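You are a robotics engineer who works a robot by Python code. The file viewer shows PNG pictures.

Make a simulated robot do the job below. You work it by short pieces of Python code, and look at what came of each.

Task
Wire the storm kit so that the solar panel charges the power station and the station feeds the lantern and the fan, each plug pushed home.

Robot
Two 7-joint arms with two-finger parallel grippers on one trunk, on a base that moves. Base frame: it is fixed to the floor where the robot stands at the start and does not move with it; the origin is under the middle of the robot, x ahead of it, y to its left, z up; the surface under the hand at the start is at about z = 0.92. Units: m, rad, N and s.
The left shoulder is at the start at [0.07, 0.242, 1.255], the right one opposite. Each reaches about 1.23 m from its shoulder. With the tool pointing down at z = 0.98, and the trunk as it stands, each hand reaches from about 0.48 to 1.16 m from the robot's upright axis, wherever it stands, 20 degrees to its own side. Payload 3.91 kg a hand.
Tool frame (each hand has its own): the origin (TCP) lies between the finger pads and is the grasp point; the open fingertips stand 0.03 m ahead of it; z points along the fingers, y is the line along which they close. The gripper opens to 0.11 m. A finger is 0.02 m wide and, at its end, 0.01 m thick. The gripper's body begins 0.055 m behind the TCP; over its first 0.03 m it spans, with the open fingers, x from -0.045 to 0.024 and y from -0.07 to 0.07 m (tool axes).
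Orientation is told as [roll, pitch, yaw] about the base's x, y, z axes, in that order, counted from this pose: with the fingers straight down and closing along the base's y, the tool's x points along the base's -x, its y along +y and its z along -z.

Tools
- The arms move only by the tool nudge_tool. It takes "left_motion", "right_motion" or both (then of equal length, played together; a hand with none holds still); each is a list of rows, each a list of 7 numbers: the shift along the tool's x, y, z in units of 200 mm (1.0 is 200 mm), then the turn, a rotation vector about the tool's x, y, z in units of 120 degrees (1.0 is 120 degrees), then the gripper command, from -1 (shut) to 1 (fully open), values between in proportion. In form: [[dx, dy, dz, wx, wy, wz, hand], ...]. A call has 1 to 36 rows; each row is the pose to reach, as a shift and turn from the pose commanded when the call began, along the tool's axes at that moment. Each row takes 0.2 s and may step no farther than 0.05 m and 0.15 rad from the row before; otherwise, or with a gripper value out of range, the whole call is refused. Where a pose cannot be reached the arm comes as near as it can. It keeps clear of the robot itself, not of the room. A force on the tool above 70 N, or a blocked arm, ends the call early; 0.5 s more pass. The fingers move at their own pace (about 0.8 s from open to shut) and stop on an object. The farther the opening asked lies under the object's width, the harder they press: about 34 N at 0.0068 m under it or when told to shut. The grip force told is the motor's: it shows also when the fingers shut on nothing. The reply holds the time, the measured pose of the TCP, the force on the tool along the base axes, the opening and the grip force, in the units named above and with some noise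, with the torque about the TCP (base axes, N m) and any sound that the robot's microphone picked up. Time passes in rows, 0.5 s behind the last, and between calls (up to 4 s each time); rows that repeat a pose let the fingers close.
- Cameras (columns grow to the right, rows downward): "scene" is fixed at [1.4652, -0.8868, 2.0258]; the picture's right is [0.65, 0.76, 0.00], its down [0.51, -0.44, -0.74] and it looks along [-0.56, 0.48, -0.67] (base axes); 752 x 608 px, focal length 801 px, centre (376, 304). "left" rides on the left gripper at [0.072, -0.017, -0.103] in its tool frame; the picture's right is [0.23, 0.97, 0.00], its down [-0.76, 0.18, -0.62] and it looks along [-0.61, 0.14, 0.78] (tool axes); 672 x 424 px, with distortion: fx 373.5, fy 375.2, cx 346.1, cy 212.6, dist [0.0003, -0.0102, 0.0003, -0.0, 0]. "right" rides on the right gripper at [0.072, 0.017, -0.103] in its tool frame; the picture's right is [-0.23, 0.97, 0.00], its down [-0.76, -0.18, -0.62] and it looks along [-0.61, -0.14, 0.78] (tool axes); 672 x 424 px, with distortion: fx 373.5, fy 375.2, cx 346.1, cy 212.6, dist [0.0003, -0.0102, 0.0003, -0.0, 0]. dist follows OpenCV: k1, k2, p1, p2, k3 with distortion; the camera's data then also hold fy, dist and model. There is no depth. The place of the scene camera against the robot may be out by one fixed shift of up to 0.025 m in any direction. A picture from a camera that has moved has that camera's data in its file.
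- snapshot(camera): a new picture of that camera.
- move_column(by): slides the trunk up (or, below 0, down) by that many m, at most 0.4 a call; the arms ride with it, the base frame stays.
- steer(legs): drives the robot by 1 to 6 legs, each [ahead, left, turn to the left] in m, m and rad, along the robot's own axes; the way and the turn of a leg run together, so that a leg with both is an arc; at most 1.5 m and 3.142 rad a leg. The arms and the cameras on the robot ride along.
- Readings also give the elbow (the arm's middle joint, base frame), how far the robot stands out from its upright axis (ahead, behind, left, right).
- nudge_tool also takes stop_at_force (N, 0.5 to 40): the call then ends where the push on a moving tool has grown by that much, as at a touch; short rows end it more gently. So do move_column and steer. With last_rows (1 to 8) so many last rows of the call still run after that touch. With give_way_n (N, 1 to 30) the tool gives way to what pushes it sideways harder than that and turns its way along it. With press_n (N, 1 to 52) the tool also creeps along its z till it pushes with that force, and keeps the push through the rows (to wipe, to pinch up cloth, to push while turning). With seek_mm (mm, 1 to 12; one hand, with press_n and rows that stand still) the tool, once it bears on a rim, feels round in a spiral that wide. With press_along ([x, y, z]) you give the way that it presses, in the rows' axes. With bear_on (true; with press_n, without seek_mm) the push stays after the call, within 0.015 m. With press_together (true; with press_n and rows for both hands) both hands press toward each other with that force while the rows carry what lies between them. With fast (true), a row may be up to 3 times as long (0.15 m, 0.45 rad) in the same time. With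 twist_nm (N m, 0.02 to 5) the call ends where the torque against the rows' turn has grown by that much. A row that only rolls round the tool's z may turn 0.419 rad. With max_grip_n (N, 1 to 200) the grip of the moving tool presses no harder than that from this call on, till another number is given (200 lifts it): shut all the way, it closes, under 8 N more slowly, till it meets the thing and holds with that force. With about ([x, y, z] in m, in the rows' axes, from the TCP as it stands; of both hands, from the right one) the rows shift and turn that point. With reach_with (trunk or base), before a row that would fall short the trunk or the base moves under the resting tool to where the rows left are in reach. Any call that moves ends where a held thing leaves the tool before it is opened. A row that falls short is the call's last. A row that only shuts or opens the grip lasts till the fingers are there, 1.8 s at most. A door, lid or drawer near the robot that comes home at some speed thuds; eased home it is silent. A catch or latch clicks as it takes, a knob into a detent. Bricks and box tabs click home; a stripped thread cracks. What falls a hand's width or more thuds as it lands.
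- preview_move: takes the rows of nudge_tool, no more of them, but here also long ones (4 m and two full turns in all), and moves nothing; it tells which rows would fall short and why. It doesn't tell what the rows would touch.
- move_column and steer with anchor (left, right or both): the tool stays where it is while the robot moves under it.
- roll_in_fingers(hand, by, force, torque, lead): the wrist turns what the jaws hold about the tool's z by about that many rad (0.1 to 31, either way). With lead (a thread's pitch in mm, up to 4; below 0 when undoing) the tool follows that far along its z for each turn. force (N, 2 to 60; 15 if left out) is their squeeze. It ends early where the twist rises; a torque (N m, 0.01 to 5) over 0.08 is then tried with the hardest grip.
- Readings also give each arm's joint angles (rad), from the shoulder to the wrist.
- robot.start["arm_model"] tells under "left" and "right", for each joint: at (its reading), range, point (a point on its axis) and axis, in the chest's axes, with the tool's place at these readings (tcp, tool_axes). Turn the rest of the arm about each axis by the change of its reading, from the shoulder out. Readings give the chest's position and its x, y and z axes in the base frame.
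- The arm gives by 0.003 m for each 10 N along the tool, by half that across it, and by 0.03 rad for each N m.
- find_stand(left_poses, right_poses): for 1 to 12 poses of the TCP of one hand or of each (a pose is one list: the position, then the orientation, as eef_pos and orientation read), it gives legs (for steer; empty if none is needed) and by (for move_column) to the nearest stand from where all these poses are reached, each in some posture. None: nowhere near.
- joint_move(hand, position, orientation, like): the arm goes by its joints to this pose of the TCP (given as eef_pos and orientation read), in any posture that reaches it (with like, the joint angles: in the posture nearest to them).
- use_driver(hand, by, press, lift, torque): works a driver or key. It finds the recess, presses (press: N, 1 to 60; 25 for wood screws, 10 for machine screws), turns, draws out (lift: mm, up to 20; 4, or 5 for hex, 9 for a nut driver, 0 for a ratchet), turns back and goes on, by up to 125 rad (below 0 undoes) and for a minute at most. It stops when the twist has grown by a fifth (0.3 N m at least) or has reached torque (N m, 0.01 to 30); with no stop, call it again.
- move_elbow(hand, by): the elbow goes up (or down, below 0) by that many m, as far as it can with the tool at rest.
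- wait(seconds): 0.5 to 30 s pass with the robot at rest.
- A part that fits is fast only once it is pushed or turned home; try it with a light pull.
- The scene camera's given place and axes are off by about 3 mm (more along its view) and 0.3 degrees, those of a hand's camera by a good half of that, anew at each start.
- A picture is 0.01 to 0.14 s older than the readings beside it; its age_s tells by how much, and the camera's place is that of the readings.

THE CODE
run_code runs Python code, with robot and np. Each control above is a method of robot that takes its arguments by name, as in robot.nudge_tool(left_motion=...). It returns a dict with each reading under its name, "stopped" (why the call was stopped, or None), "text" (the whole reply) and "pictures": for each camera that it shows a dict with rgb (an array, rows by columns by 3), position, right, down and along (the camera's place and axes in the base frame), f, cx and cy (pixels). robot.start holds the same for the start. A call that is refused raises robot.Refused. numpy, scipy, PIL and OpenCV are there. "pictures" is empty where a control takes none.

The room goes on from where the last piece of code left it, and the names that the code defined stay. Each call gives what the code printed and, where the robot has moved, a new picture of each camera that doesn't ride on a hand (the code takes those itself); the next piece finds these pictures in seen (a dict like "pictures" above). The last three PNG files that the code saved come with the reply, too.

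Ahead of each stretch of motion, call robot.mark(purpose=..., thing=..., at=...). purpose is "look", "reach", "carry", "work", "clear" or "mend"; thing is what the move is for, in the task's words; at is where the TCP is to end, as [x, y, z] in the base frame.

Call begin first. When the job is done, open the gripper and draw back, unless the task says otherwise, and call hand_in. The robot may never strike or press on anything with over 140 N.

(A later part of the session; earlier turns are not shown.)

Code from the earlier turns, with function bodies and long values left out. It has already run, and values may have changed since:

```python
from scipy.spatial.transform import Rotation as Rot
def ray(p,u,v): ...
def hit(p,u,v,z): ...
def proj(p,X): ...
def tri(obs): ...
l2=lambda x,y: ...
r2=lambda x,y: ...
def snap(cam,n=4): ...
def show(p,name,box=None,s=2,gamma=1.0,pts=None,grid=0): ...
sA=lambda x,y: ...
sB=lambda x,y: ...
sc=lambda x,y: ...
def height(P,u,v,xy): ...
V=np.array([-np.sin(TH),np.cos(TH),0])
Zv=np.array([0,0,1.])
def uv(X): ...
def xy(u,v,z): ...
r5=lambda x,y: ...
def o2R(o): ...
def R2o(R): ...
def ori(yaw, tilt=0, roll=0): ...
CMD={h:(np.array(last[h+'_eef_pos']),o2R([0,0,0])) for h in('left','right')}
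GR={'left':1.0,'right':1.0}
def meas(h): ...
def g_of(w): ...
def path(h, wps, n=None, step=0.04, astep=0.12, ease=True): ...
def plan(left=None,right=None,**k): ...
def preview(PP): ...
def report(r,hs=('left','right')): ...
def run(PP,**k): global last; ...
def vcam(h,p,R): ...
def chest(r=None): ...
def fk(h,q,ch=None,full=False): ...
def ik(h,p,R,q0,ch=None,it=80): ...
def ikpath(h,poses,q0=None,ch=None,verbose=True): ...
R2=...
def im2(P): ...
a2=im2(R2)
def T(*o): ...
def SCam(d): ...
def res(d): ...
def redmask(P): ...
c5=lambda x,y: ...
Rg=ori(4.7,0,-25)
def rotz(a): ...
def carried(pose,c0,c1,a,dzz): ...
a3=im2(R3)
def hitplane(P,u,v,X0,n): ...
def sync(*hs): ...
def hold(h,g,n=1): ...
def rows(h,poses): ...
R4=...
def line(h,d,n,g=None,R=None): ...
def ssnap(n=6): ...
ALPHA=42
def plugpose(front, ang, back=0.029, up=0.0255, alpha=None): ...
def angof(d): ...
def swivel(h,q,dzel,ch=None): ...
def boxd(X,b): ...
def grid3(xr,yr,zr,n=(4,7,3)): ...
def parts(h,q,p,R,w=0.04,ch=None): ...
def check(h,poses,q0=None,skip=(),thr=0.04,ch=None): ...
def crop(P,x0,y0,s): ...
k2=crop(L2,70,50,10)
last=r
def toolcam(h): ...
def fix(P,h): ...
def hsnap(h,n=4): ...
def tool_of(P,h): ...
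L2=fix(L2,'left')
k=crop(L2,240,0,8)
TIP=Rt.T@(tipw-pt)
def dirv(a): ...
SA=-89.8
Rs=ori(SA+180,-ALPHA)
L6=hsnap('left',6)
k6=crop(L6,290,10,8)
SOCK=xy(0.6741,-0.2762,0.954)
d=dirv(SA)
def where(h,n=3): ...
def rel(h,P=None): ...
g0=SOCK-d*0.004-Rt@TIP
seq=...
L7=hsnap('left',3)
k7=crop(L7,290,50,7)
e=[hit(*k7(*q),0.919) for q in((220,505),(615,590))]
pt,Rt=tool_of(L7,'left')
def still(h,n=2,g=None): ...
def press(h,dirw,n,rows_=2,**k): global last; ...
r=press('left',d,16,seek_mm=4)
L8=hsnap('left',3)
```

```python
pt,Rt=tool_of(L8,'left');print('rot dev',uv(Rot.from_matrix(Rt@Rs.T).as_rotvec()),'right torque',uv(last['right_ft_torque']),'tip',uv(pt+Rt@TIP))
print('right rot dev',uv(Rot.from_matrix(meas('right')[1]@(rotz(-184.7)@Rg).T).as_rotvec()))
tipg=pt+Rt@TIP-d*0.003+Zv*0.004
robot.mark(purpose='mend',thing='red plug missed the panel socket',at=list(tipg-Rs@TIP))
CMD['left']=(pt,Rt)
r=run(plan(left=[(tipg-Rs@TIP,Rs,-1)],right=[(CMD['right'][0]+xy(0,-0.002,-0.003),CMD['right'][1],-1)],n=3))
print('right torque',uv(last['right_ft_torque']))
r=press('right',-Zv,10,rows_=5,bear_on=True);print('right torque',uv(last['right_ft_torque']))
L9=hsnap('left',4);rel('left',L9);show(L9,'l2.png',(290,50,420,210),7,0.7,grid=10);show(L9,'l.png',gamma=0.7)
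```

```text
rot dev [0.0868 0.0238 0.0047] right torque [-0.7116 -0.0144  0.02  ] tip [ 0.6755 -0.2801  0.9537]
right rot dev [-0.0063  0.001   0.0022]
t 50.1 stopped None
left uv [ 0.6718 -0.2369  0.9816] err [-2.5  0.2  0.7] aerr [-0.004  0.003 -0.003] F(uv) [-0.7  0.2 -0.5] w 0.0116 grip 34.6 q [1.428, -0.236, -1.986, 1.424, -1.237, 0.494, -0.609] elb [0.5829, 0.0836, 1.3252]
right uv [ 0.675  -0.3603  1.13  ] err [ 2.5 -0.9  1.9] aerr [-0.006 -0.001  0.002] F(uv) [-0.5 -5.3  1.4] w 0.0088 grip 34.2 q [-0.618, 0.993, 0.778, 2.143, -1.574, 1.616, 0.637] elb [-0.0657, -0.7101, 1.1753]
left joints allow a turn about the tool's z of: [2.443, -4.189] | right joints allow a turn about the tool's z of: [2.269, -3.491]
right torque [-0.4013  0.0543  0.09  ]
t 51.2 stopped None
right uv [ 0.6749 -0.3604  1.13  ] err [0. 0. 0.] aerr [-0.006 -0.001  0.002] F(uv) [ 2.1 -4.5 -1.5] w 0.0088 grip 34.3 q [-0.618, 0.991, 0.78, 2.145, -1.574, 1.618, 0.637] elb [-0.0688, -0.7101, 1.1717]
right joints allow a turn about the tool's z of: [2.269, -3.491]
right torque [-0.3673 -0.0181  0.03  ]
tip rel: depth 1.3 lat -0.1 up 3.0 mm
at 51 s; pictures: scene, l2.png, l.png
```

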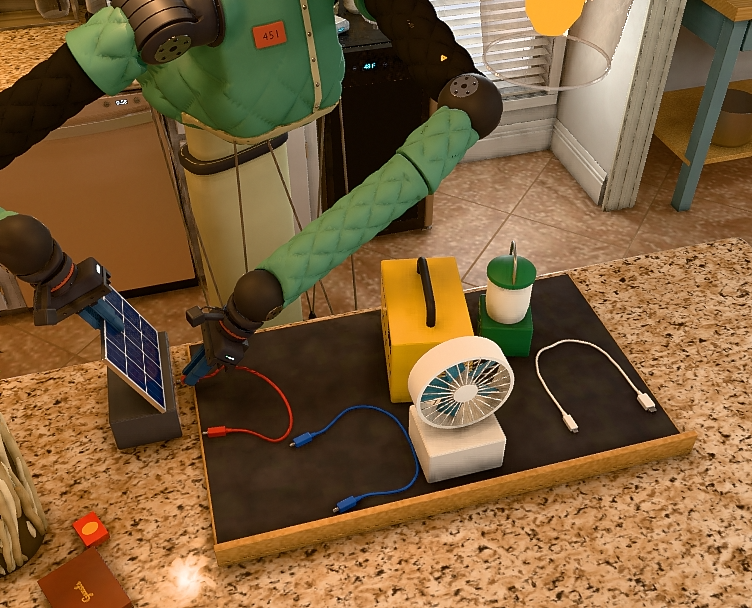

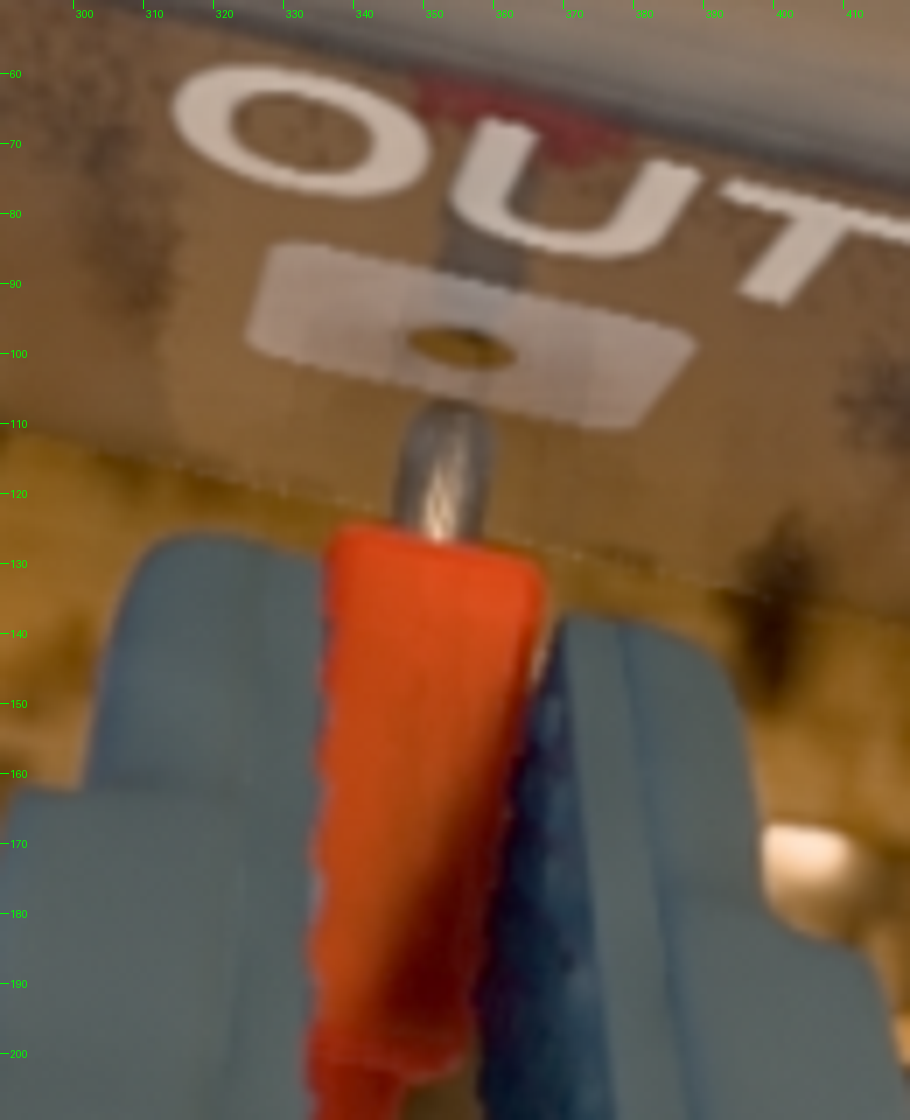

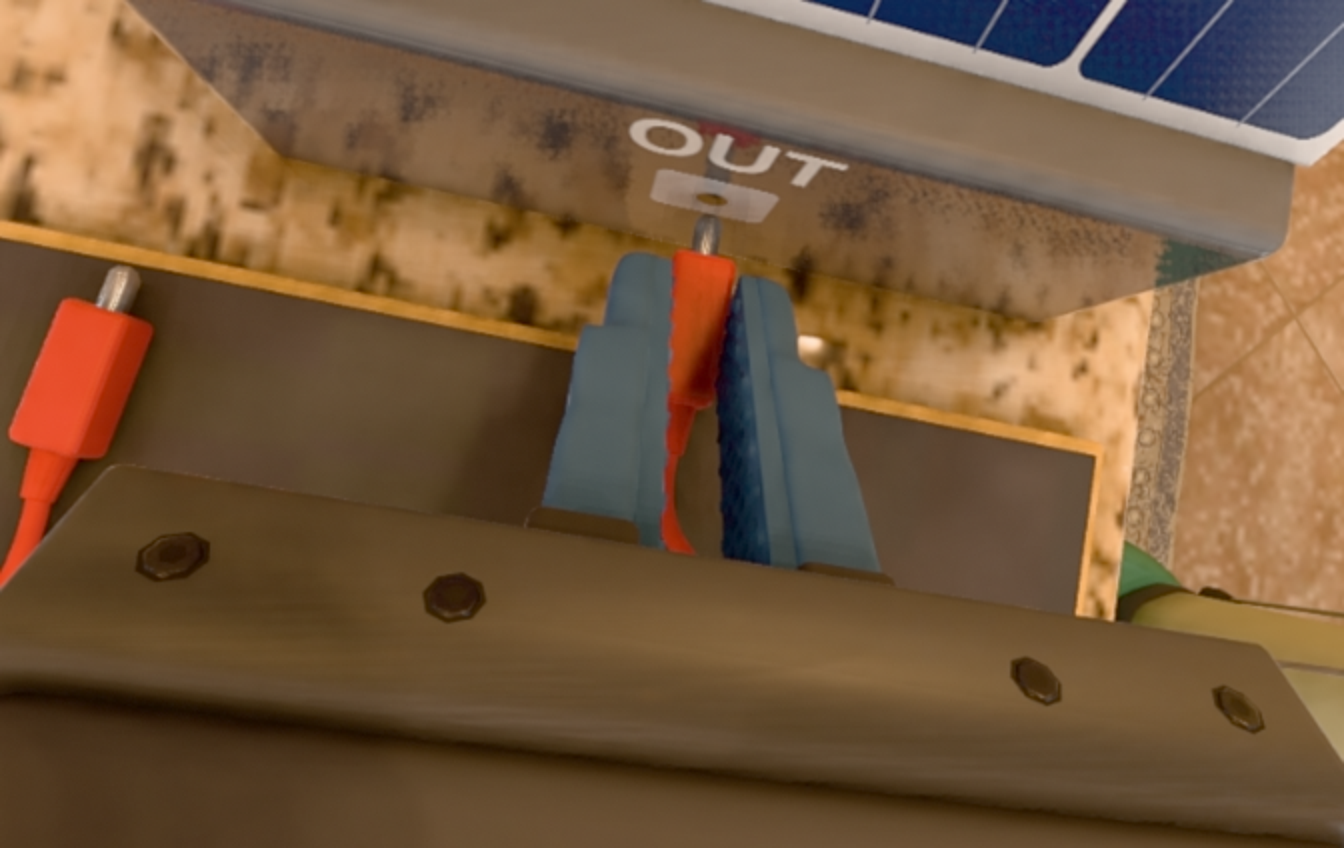

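```python
robot.mark(purpose='work',thing='solar panel held down for the plug',at=list(meas('right')[0]))
r=press('right',-Zv,25,rows_=5,bear_on=True);print('right torque',uv(last['right_ft_torque']))
La=hsnap('left',4);rel('left',La);show(La,'l.png',(290,50,420,210),7,0.7,grid=10)
def holepx(P,u,v,rad=11):
    a=P['rgb'].mean(2); y0,x0=int(v)-rad,int(u)-rad; sub=a[y0:y0+2*rad+1,x0:x0+2*rad+1]
    return sub,x0,y0
dif=np.abs(La['rgb'][85:112,325:390]-L9['rgb'][85:112,325:390]).mean();print('change',dif)
if dif<6:
    robot.mark(purpose='work',thing='red plug into the solar panel OUT socket',at=list(meas('left')[0]+d*0.0135))
    r=run({'left':line('left',d*0.007,4)+[(CMD['left'][0]+d*0.007,CMD['left'][1],-1)]*2});print('right F',uv(r['right_force']))
    Lb=hsnap('left',3);rel('left',Lb);show(Lb,'l2.png',(290,50,420,210),7,0.7,grid=10)
```

```text
t 52.7 stopped None
right uv [ 0.6734 -0.3635  1.1293] err [0. 0. 0.] aerr [ 0.003 -0.     0.002] F(uv) [-0.4 -9.1 11.1] w 0.0088 grip 34.3 q [-0.616, 0.99, 0.778, 2.138, -1.571, 1.614, 0.632] elb [-0.0657, -0.7091, 1.1755]
right joints allow a turn about the tool's z of: [2.269, -3.491]
right torque [-0.1448  0.1198  0.09  ]
tip rel: depth 3.0 lat 0.6 up 3.7 mm
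change 6.151139601139601
at 53 s; pictures: scene, l.png
```

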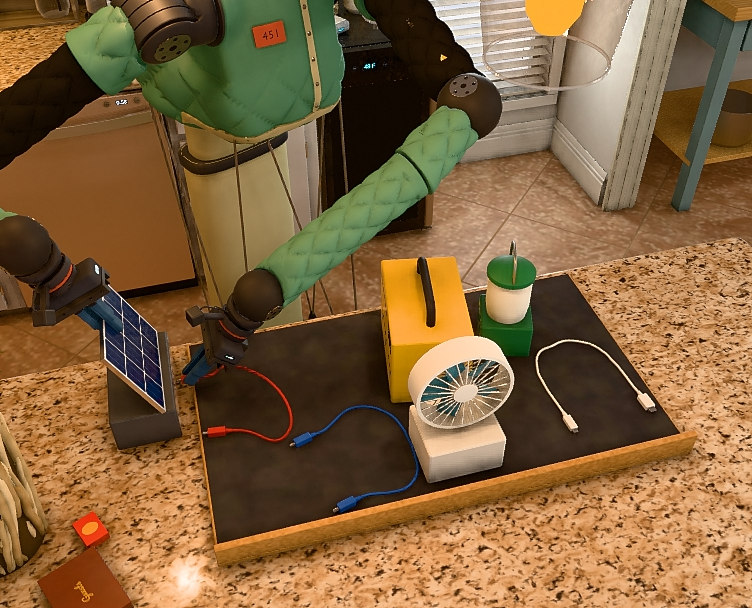

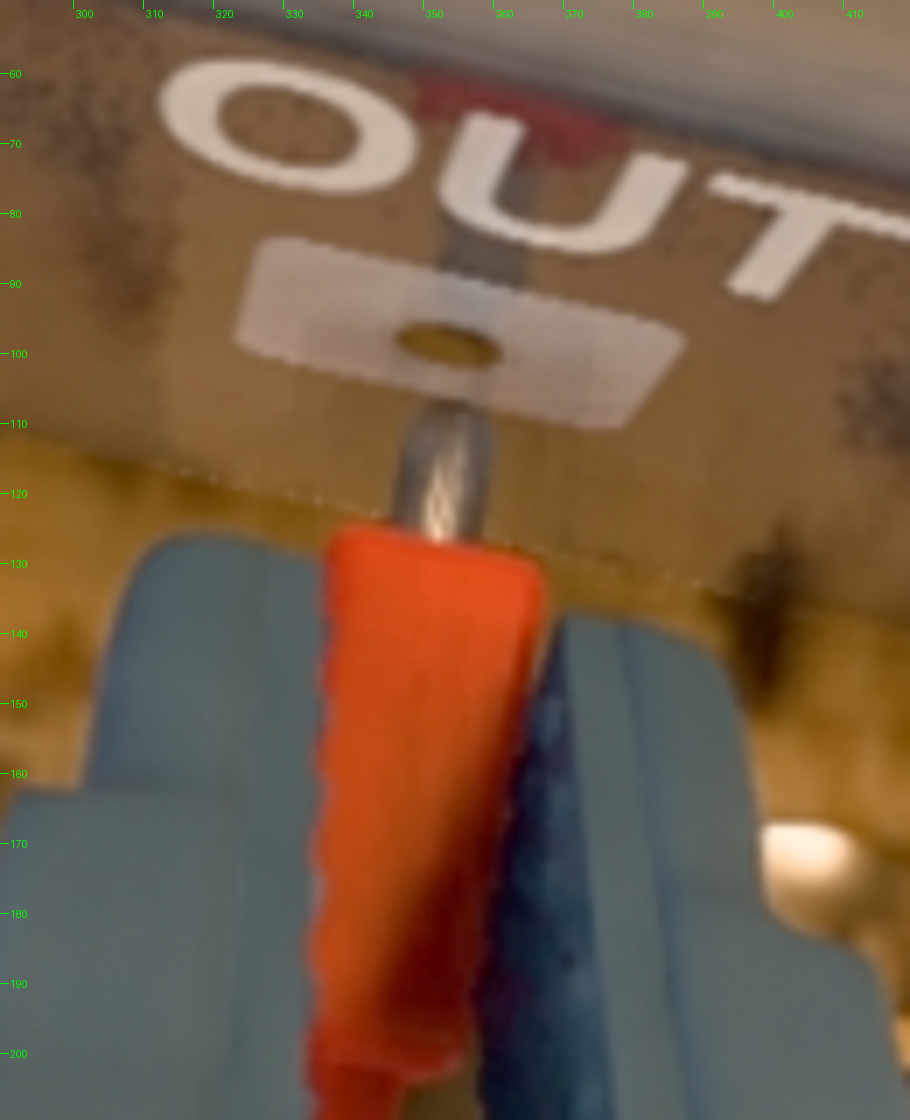

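```python
def feed(h,depth,lat=0,up=0,n=4,**k):
    # lat: along tool y
    p0,R_=CMD[h]; side=R_[:,1]*lat+Zv*up
    seq=[(p0+side+d*depth*(i+(1 if (lat==0 and up==0) else 0.3))/(n-(0 if (lat==0 and up==0) else 0.7)),R_,GR[h]) for i in range(n)]
    seq+=[seq[-1]]*2
    r=run({h:seq},**k); F=np.array(r[h+'_force']); print('axial %.1f side(y) %.1f up %.1f'%(-F@d,F@R_[:,1],F[2])); return r
robot.mark(purpose='work',thing='red plug into the solar panel OUT socket',at=list(meas('left')[0]+d*0.0135))
r=feed('left',0.007,lat=-0.0006);print('right F',uv(r['right_force']))
Lb=hsnap('left',3);rel('left',Lb);show(Lb,'l2.png',(290,50,420,210),7,0.7,grid=10)
```

```text
t 54.0 stopped None
left uv [ 0.6738 -0.2417  0.983 ] err [-0.3  1.6  2.1] aerr [-0.005  0.003 -0.003] F(uv) [0.3 4.6 5.2] w 0.0116 grip 34.0 q [1.424, -0.246, -1.983, 1.41, -1.236, 0.496, -0.609] elb [0.5791, 0.0778, 1.321]
left joints allow a turn about the tool's z of: [2.443, -4.189]
axial 4.6 side(y) -0.3 up 5.2
right F [-0.1865 -9.7028 11.9   ]
tip rel: depth 8.2 lat 1.1 up 5.7 mm
at 54 s; pictures: scene, l2.png
```

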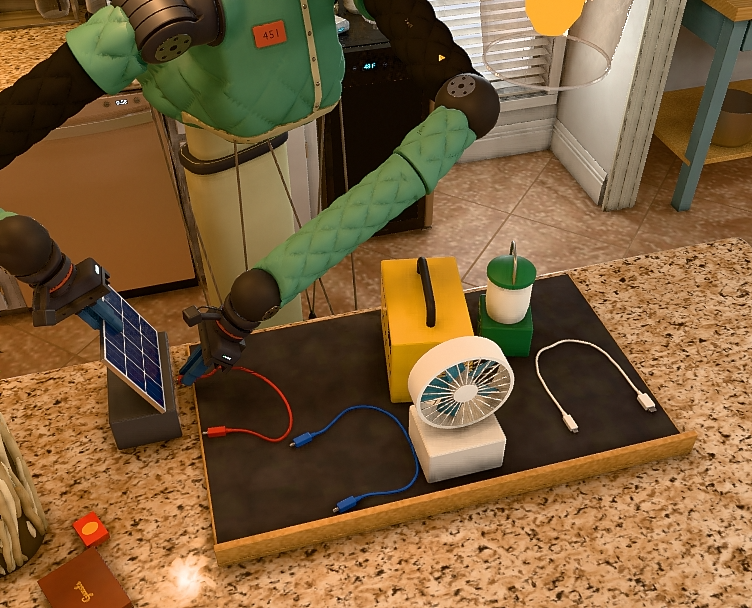

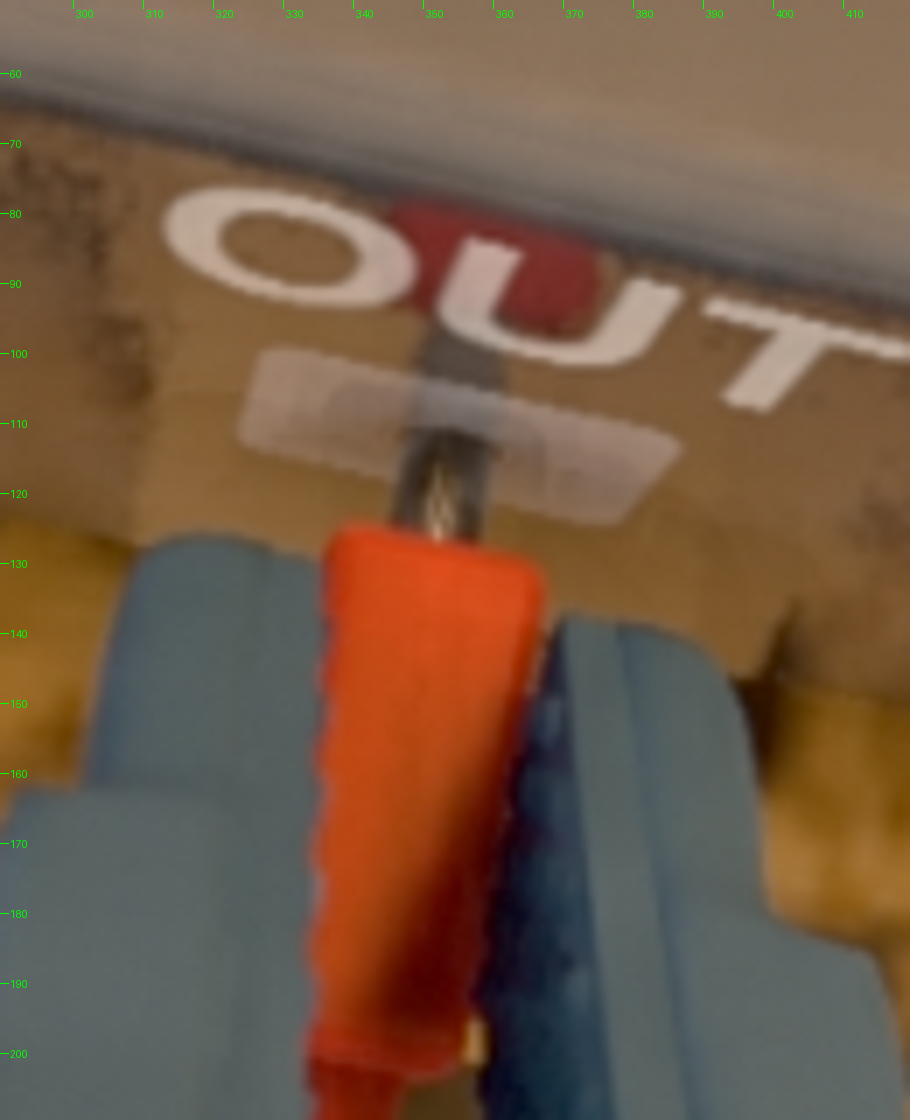

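```python
r=feed('left',0.0105,up=0.0015,n=5);print('right F',uv(r['right_force']))
Lb=hsnap('left',3);rel('left',Lb);show(Lb,'l2.png',(290,50,420,210),7,0.7,grid=10)
```

```text
t 55.4 stopped None
left uv [ 0.673  -0.2486  0.983 ] err [0.5 5.2 0.6] aerr [ 0.    -0.004 -0.001] F(uv) [-0.9 13.3  2.3] w 0.0116 grip 33.7 q [1.429, -0.262, -1.986, 1.4, -1.239, 0.501, -0.597] elb [0.5757, 0.069, 1.3258]
left joints allow a turn about the tool's z of: [2.443, -4.014] | heard: snap
axial 13.3 side(y) 0.9 up 2.3
right F [ -1.7779 -10.7833  11.3   ]
tip rel: depth 13.6 lat 1.2 up 5.6 mm
at 55 s; pictures: scene, l2.png
```

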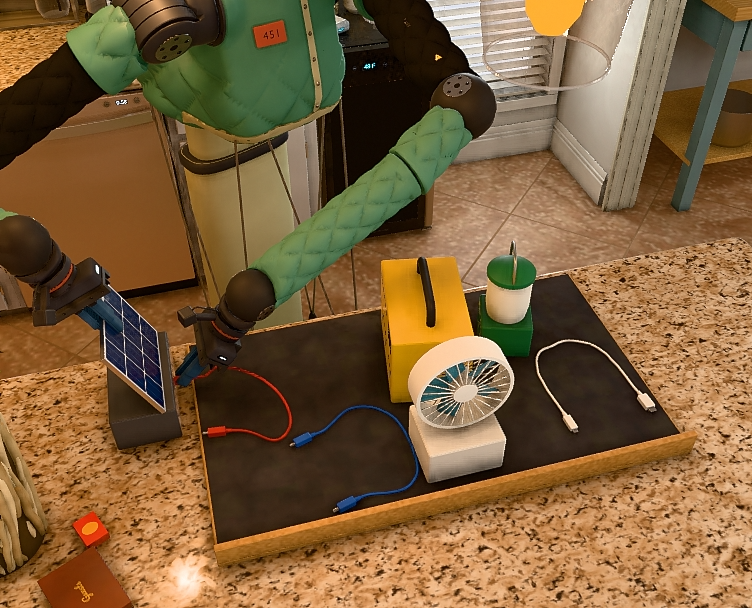

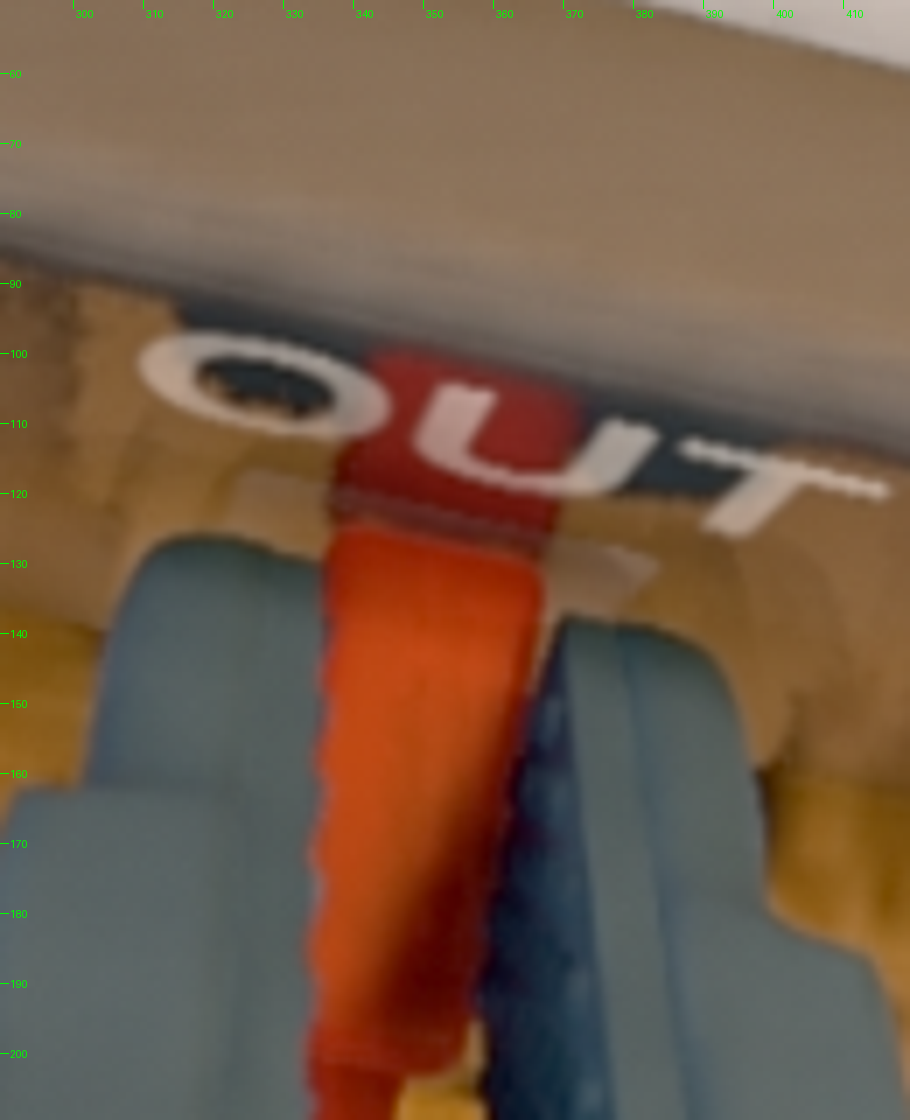

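```python
r=feed('left',-0.0058,n=3)
Lb=hsnap('left',3);rel('left',Lb);show(Lb,'l2.png',(290,50,420,210),7,0.7,grid=10)
```

```text
t 56.5 stopped None
left uv [ 0.6728 -0.2482  0.9825] err [-2.   0.4  0.1] aerr [-0.01  -0.003  0.001] F(uv) [ 2.9 -3.7  1.2] w 0.0116 grip 34.2 q [1.424, -0.253, -1.984, 1.408, -1.244, 0.487, -0.6] elb [0.576, 0.0743, 1.3239]
left joints allow a turn about the tool's z of: [2.443, -4.189]
axial -3.7 side(y) -2.9 up 1.2
tip rel: depth 13.4 lat 0.8 up 4.4 mm
at 57 s; pictures: scene, l2.png
```

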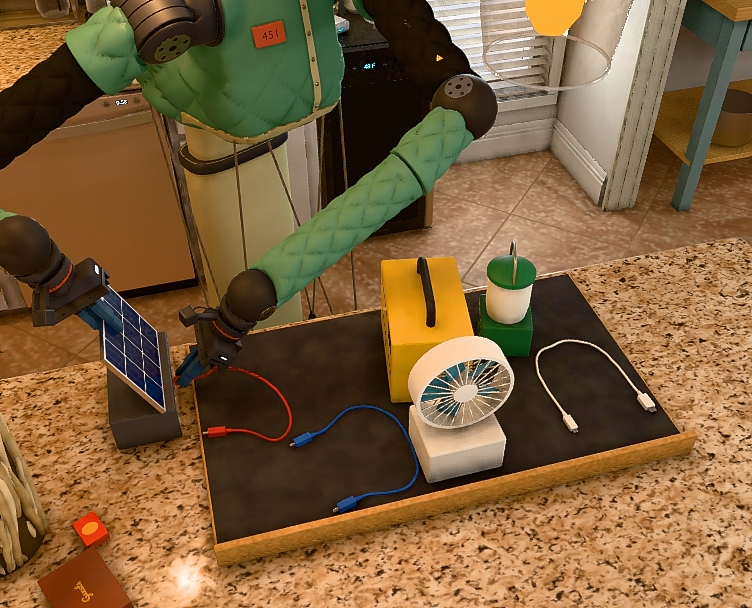

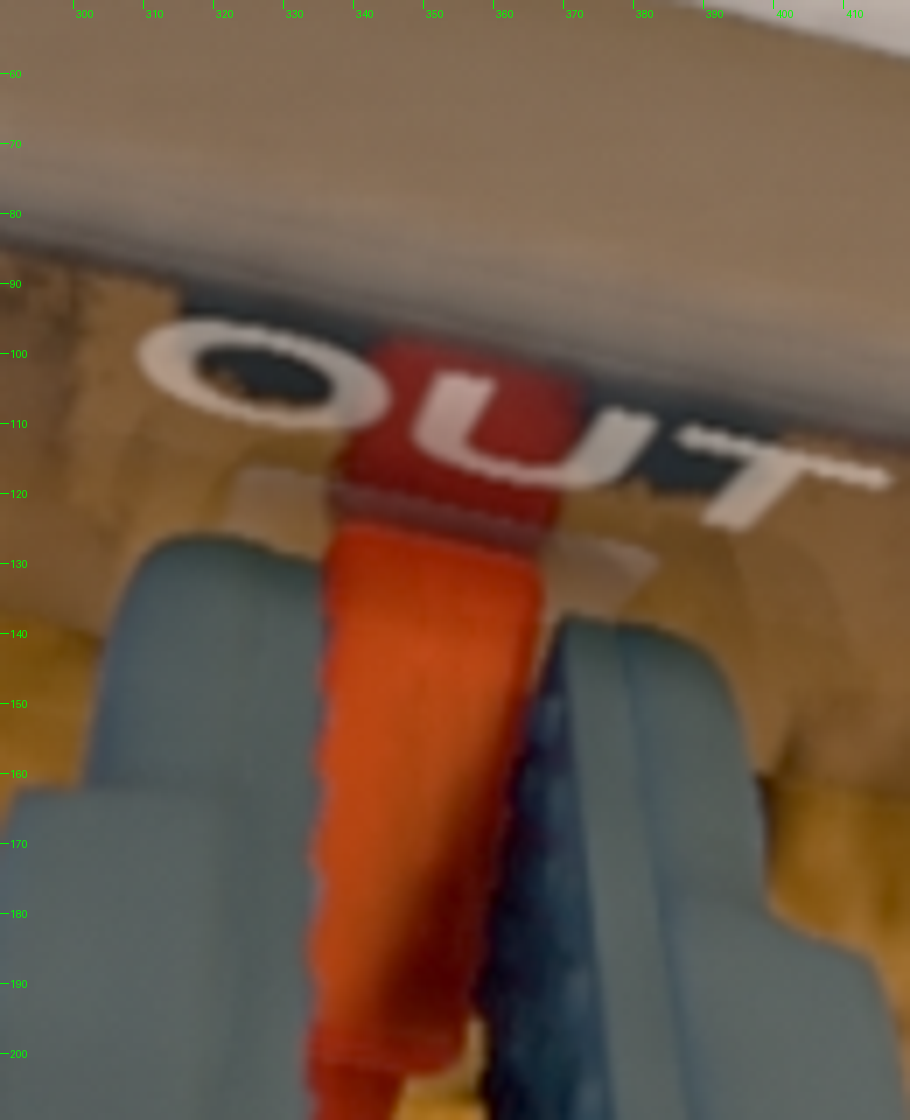

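```python
def plug_from(P,quad,z):
    cs=np.array([hit(P,u,v,z) for u,v in quad]); fr=(cs[0]+cs[1])/2;bk=(cs[2]+cs[3])/2
    print('front',uv(fr),'len %.4f w %.4f ang %.1f'%(np.linalg.norm(fr-bk),(np.linalg.norm(cs[0]-cs[1])+np.linalg.norm(cs[2]-cs[3]))/2,angof(fr-bk)))
    return fr,angof(fr-bk),cs
fr,ang,cs=plug_from(L2,[k2(*q)[1:] for q in((320,275),(508,308),(222,705),(422,733))],0.9435)
plug_from(L6,[im2(L6)(*q)[1:] for q in((63,221),(130,239),(4,365),(79,391))],0.9435)
fr[2]=0.9375
p,R=plugpose(fr,ang,back=0.0295,up=0.0245)
pl,Rl=CMD['left'];sync('right');pr,Rr=CMD['right']
robot.mark(purpose='clear',thing='red plug and solar panel',at=list(pl-d*0.015+Zv*0.035))
r=run({'left':[(pl+d*0.0015,Rl,-1),(pl+d*0.0015,Rl,g_of(0.03))],'right':[(pr+xy(0,-0.001,0.003),Rr,-1),(pr+xy(0,-0.001,0.004),Rr,g_of(0.04))]})
robot.mark(purpose='reach',thing='red plug for the power station',at=list(p))
PP=plan(left=[(pl-d*0.014+Zv*0.03,Rl,g_of(0.032)),(p+xy(-0.02,0.008,0.05),R,g_of(0.032)),(p+xy(0,0.006,0.03),R,g_of(0.032))],right=[(pr-Rr[:,2]*0.06,Rr,g_of(0.05)),(pr-Rr[:,2]*0.085+xy(-0.02,0.01,0.02),Rr,g_of(0.07))],step=0.03)
check('left',PP['left']+[(p,R)]);check('right',PP['right']);preview(PP)
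```

```text
front [ 0.7897 -0.2368  0.9435] len 0.0307 w 0.0126 ang -97.3
front [ 0.7907 -0.2367  0.9435] len 0.0303 w 0.0134 ang -96.2
t 57.5 stopped None
left uv [ 0.6728 -0.2498  0.9841] err [-2.   0.3  1.7] aerr [-0.009 -0.001  0.001] F(uv) [-0.1 -0.3 -1. ] w 0.0298 grip 0.0 q [1.428, -0.257, -1.986, 1.41, -1.244, 0.485, -0.595] elb [0.5778, 0.0741, 1.3255]
right uv [ 0.6744 -0.3603  1.1257] err [ 2.8  3.5 -7.5] aerr [ 0.002 -0.001  0.001] F(uv) [0.8 0.  0.4] w 0.0394 grip 0.1 q [-0.618, 0.984, 0.773, 2.142, -1.576, 1.611, 0.63] elb [-0.0657, -0.7069, 1.1724]
left joints allow a turn about the tool's z of: [2.443, -4.189] | right joints allow a turn about the tool's z of: [2.269, -3.491]
left q [ 1.25 -0.32 -1.8   0.94 -1.06  0.87 -1.16] ikerr 0.0 elbow [0.476  0.2631 1.2468] {('fing', 'panelbase'): (0.008, 0), ('fing', 'plate'): (0.026, 0), ('fore', 'handle'): (0.04, 8)}
right q [-0.61  1.01  0.96  2.15 -1.45  1.77  0.68] ikerr 0.0002 elbow [ 0.2509 -0.6799  1.1853] {('fing', 'plate'): (-0.02, 0)}
8 rows: every row is in reach
at 58 s; pictures: scene
```

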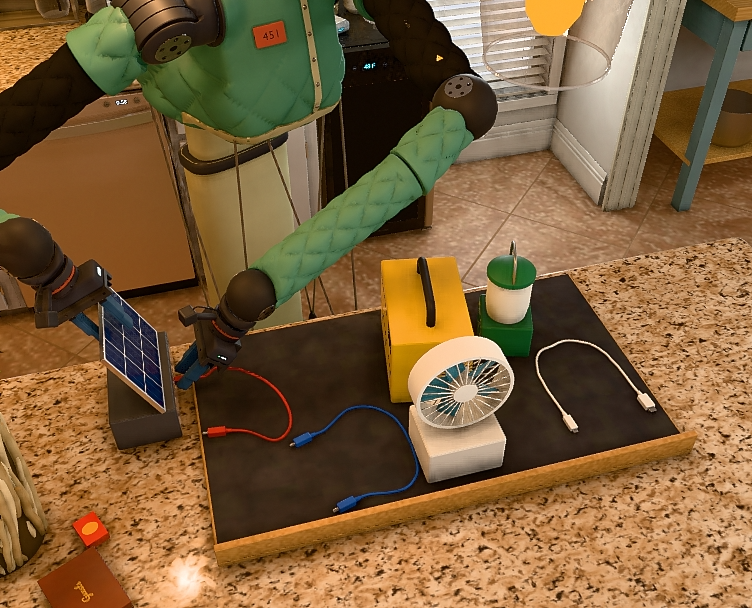

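```python
sync('right','left');pr,Rr=CMD['right']
PP=plan(left=[(pl-d*0.014+Zv*0.03,Rl,g_of(0.032)),(p+xy(-0.02,0.008,0.05),R,g_of(0.032)),(p+xy(0,0.006,0.03),R,g_of(0.032))],right=[(pr-Rr[:,2]*0.06,Rr,g_of(0.05)),(pr-Rr[:,2]*0.085+xy(-0.02,0.01,0.02),Rr,g_of(0.07))],step=0.03)
r=run(PP)
La=hsnap('left',3);show(La,'l.png',gamma=0.7);show(La,'l2.png',(270,60,420,230),6,0.7,pts=proj(La,list(cs)),grid=10)
```

```text
t 60.0 stopped None
left uv [ 0.7927 -0.2014  0.9904] err [-0.6  0.4 -1.6] aerr [-0.009  0.003 -0.003] F(uv) [ 0.  -0.1  0.1] w 0.0315 grip 0.0 q [1.293, -0.272, -1.778, 1.044, -1.077, 0.857, -1.101] elb [0.5597, 0.0603, 1.2665]
right uv [ 0.6537 -0.3851  1.2227] err [-0.1  1.9  0.2] aerr [ 0.001  0.003 -0.004] F(uv) [-0.  -0.9  0.1] w 0.0698 grip 0.1 q [-0.606, 1.0, 0.97, 2.18, -1.452, 1.78, 0.7] elb [-0.0624, -0.715, 1.1813]
left joints allow a turn about the tool's z of: [1.92, -4.363] | right joints allow a turn about the tool's z of: [2.269, -3.665]
at 60 s; pictures: scene, l.png, l2.png
```

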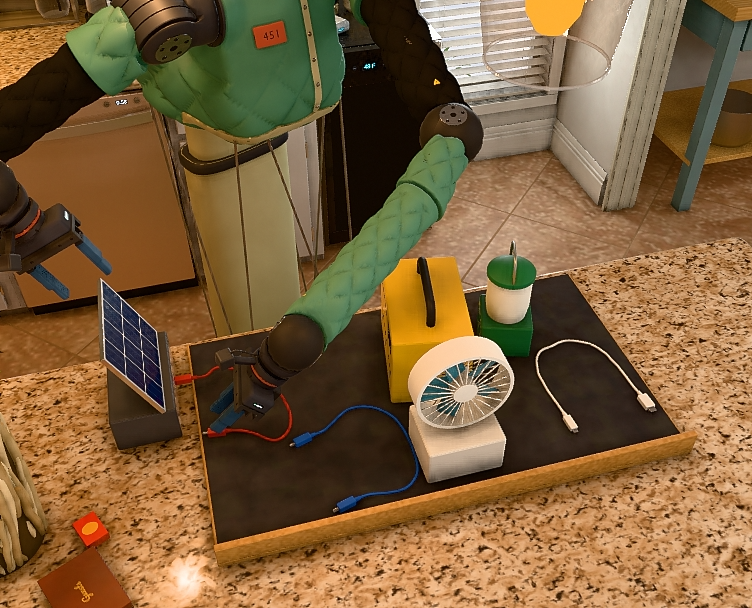

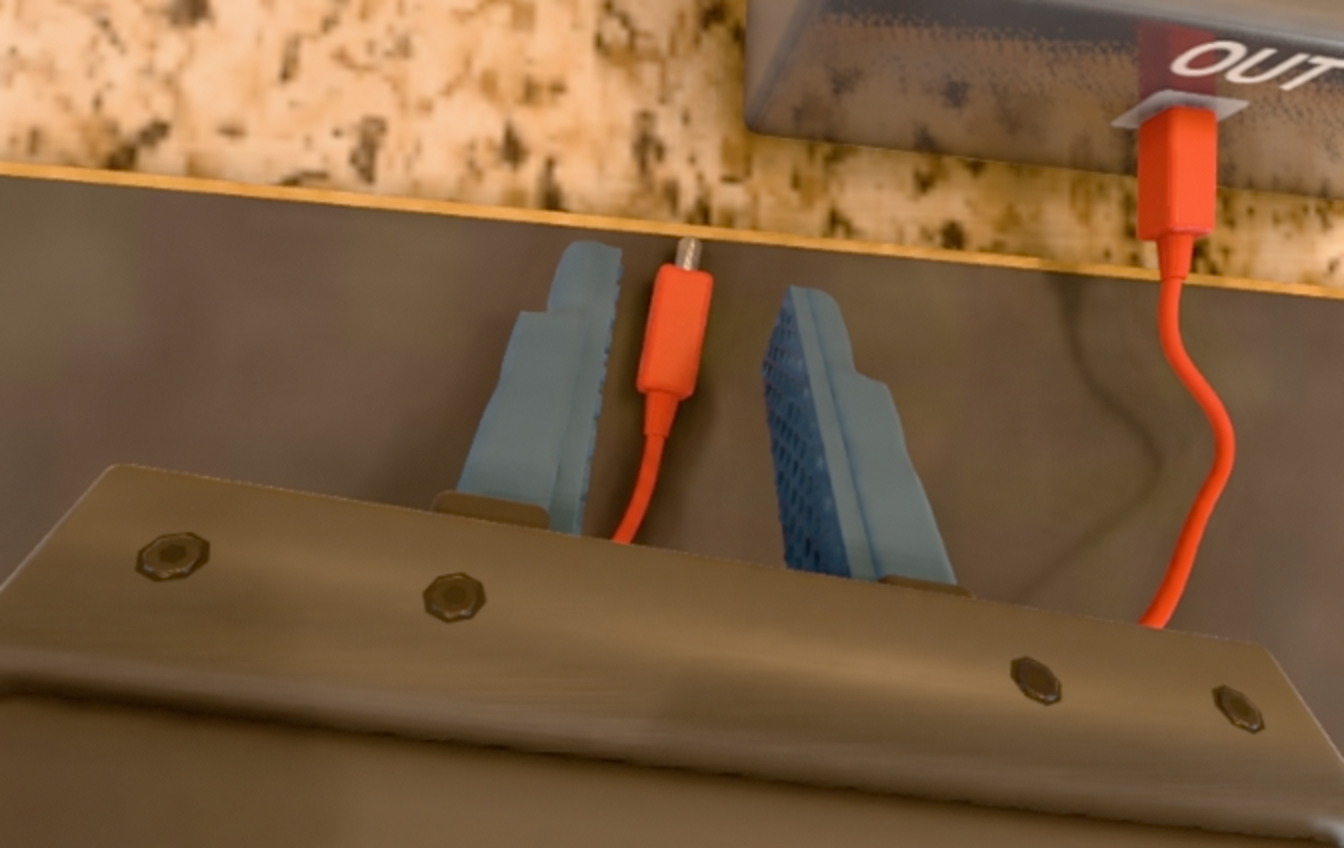

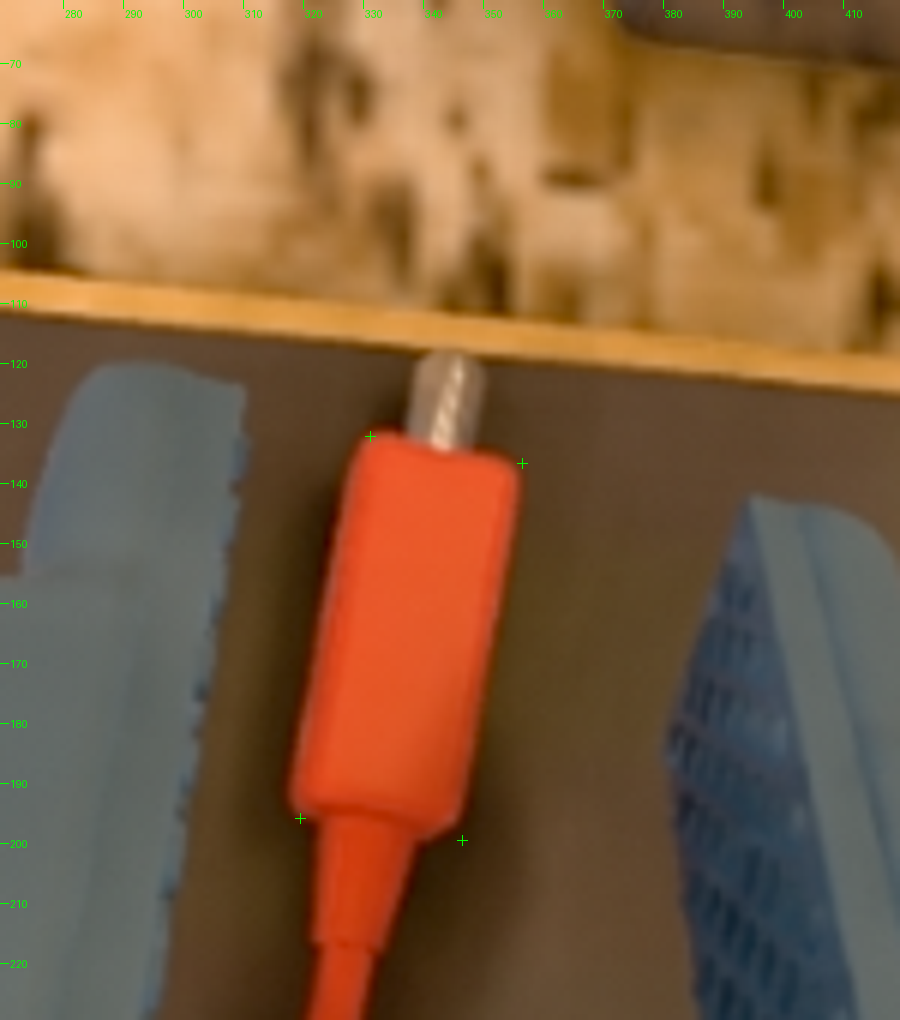

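```python
ka=crop(La,270,60,6)
fr,ang,cs=plug_from(La,[ka(*q)[1:] for q in((360,428),(523,458),(287,812),(460,842))],0.9435);fr[2]=0.9375
p,R=plugpose(fr,ang,back=0.0300,up=0.0238);p=p+R[:,1]*0.0012
pt,Rt=tool_of(La,'left');CMD['left']=(pt,Rt)
PP=plan(left=[(p,R,g_of(0.026))],step=0.012)
r=run(PP,stop_at_force=4)
if not r['stopped']:
    r=run({'left':hold('left',-1)})
    Lb=hsnap('left',3);pt,Rt=tool_of(Lb,'left');print(uv(pt));show(Lb,'l2.png',(290,70,420,230),7,0.7,grid=10)
```

```text
front [ 0.7902 -0.2374  0.9435] len 0.0311 w 0.0135 ang -97.5
t 61.9 stopped None
left uv [ 0.794  -0.2075  0.9607] err [ 1.  -0.5 -0.6] aerr [ 0.006 -0.003  0.003] F(uv) [0.4 0.8 1.4] w 0.0262 grip 0.1 q [1.258, -0.302, -1.794, 0.986, -1.087, 0.862, -1.129] elb [0.5516, 0.0485, 1.2474]
left joints allow a turn about the tool's z of: [1.92, -4.363]
t 62.5 stopped None
left uv [ 0.7938 -0.2076  0.9607] err [ 0.8 -0.5 -0.6] aerr [ 0.007 -0.002  0.001] F(uv) [0.2 1.  0.3] w 0.0117 grip 34.1 q [1.258, -0.3, -1.794, 0.986, -1.086, 0.862, -1.127] elb [0.5469, 0.0479, 1.2491]
left joints allow a turn about the tool's z of: [1.92, -4.363]
[ 0.7946 -0.2078  0.9605]
at 63 s; pictures: scene, l2.png
```

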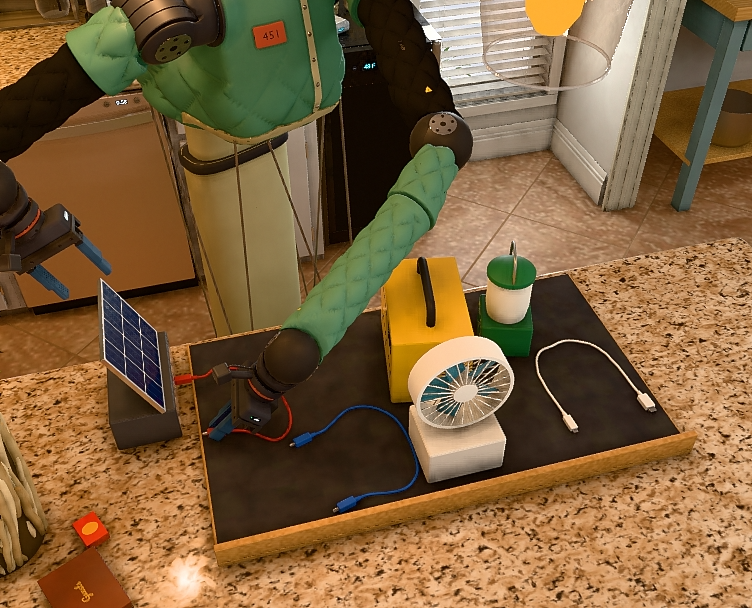

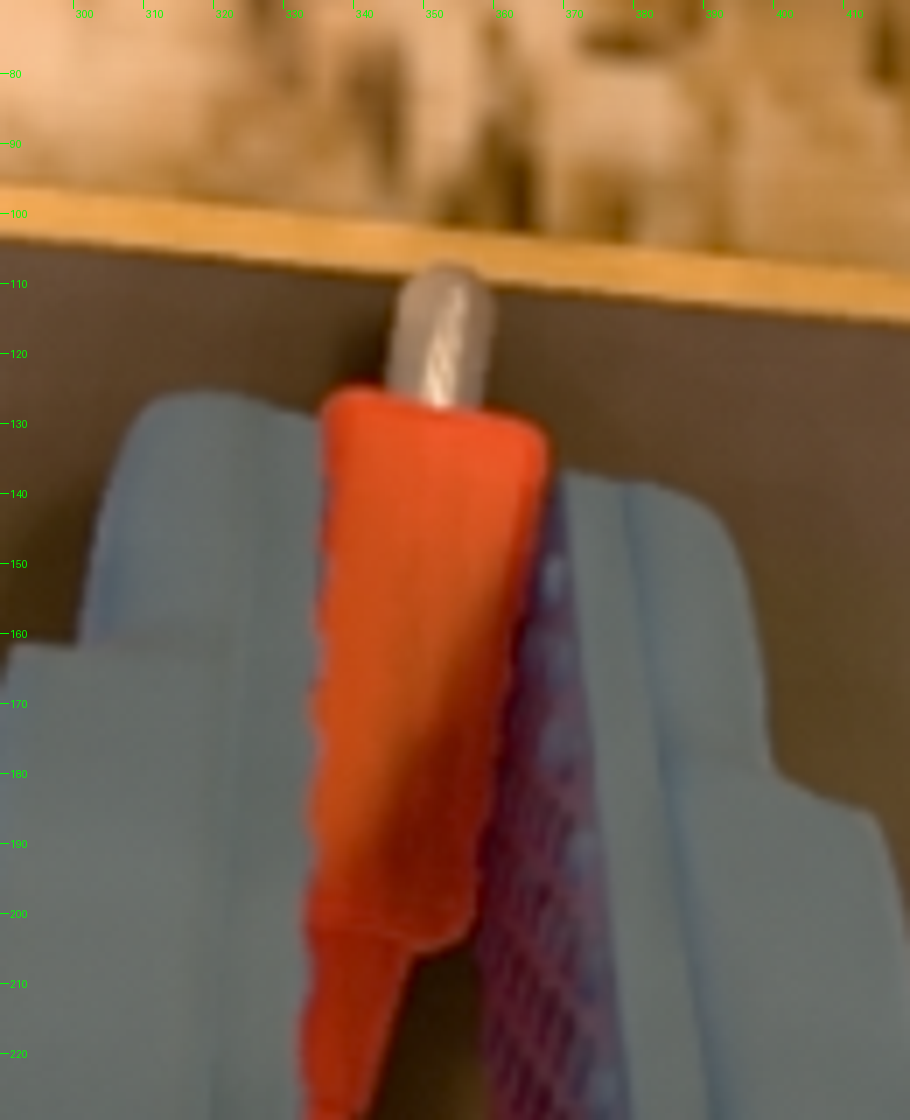

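```python
TIP=Rt.T@(hit(Lb,353.4,106.8,0.9375)-pt);print(TIP); ZG=0.9606
a4=im2(R4);c2=crop(R2,230,30,5)
So=T(c2(354,661),a4(182,210));Us=T(c2(672,656),a4(121,99));Tw=T(c2(1011,650),a3(1226,268));print(So,Us,Tw)
print('corner',T(a2(565,349),a4(252,238)),T(a2(443,226),a4(63,353)))
SA=79.0; d=dirv(SA); SOCK=xy(*So[0])
Rs=ori(SA+180,-ALPHA)
goal=SOCK-d*0.022-Rs@TIP; goal[2]=ZG+0.033
print(uv(goal))
CMD['left']=(pt,CMD['left'][1])
W=[(pt+xy(0.003,0.015,0.05),ori(92,-ALPHA),-1),(xy(0.765,-0.11,1.04),ori(150,-ALPHA),-1),(xy(0.69,-0.025,1.035),ori(215,-ALPHA),-1),(goal-d*0.02+Zv*0.012,ori(252,-ALPHA),-1),(goal,Rs,-1)]
PP=plan(left=W,astep=0.13);q=check('left',PP['left']+[(goal+d*0.033,Rs)],thr=0.05);preview(PP)
```

```text
[ 0.0149 -0.0012  0.0439]
(array([0.6269, 0.1249, 0.9681]), [0.0017, 0.0017]) (array([0.6982, 0.1105, 0.9678]), [0.0009, 0.0009]) (array([0.7675, 0.0919, 0.9727]), [0.0022, 0.0022])
corner (array([0.5905, 0.1304, 0.9333]), [0.0006, 0.0006]) (array([0.5885, 0.1337, 1.077 ]), [0.0017, 0.0017])
[0.6162 0.0634 0.9936]
left q [ 1.35 -0.02 -1.9   1.69 -2.13  1.95  2.71] ikerr 0.0001 elbow [0.4561 0.4265 1.2866] {('fore', 'station'): (0.05, 0), ('fore', 'handle'): (0.042, 0), ('fing', 'station'): (-0.002, 26), ('body', 'station'): (0.045, 26), ('cam', 'station'): (0.04, 26)}
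26 rows: every row is in reach
at 63 s; pictures: scene
```

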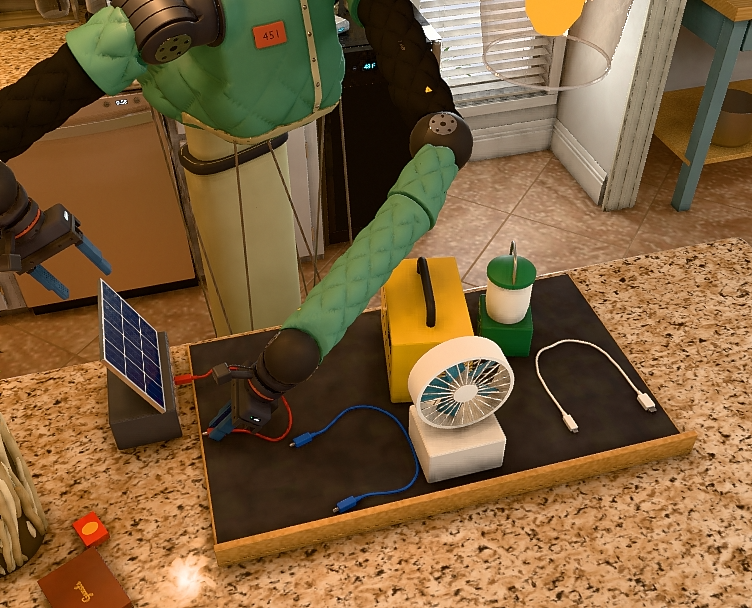

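```python
r=preview({'left':PP['left']+[(goal+d*0.037,Rs,-1)]})
robot.mark(purpose='carry',thing='red plug to the power station SOLAR IN socket',at=list(goal))
r=run(PP)
Lc=hsnap('left',4);pt,Rt=tool_of(Lc,'left');print(uv(pt),uv(pt+Rt@TIP))
show(Lc,'l.png',gamma=0.8);show(Lc,'l2.png',(290,10,420,170),8,0.8,grid=10,pts=proj(Lc,[pt+Rt@TIP,SOCK]))
```

```text
27 rows: every row is in reach
t 68.5 stopped None
left uv [0.6121 0.0631 0.9938] err [-3.8  1.5  0.2] aerr [ 0.005 -0.004 -0.001] F(uv) [ 0.7 -0.3 -1.2] w 0.012 grip 33.2 q [1.452, -0.108, -1.995, 1.7, -1.993, 1.881, 2.82] elb [0.5966, 0.1482, 1.3363]
left joints allow a turn about the tool's z of: [5.76, -0.175]
[0.6103 0.0642 0.9945] [0.6168 0.1042 0.9721]
at 68 s; pictures: scene, l.png, l2.png
```

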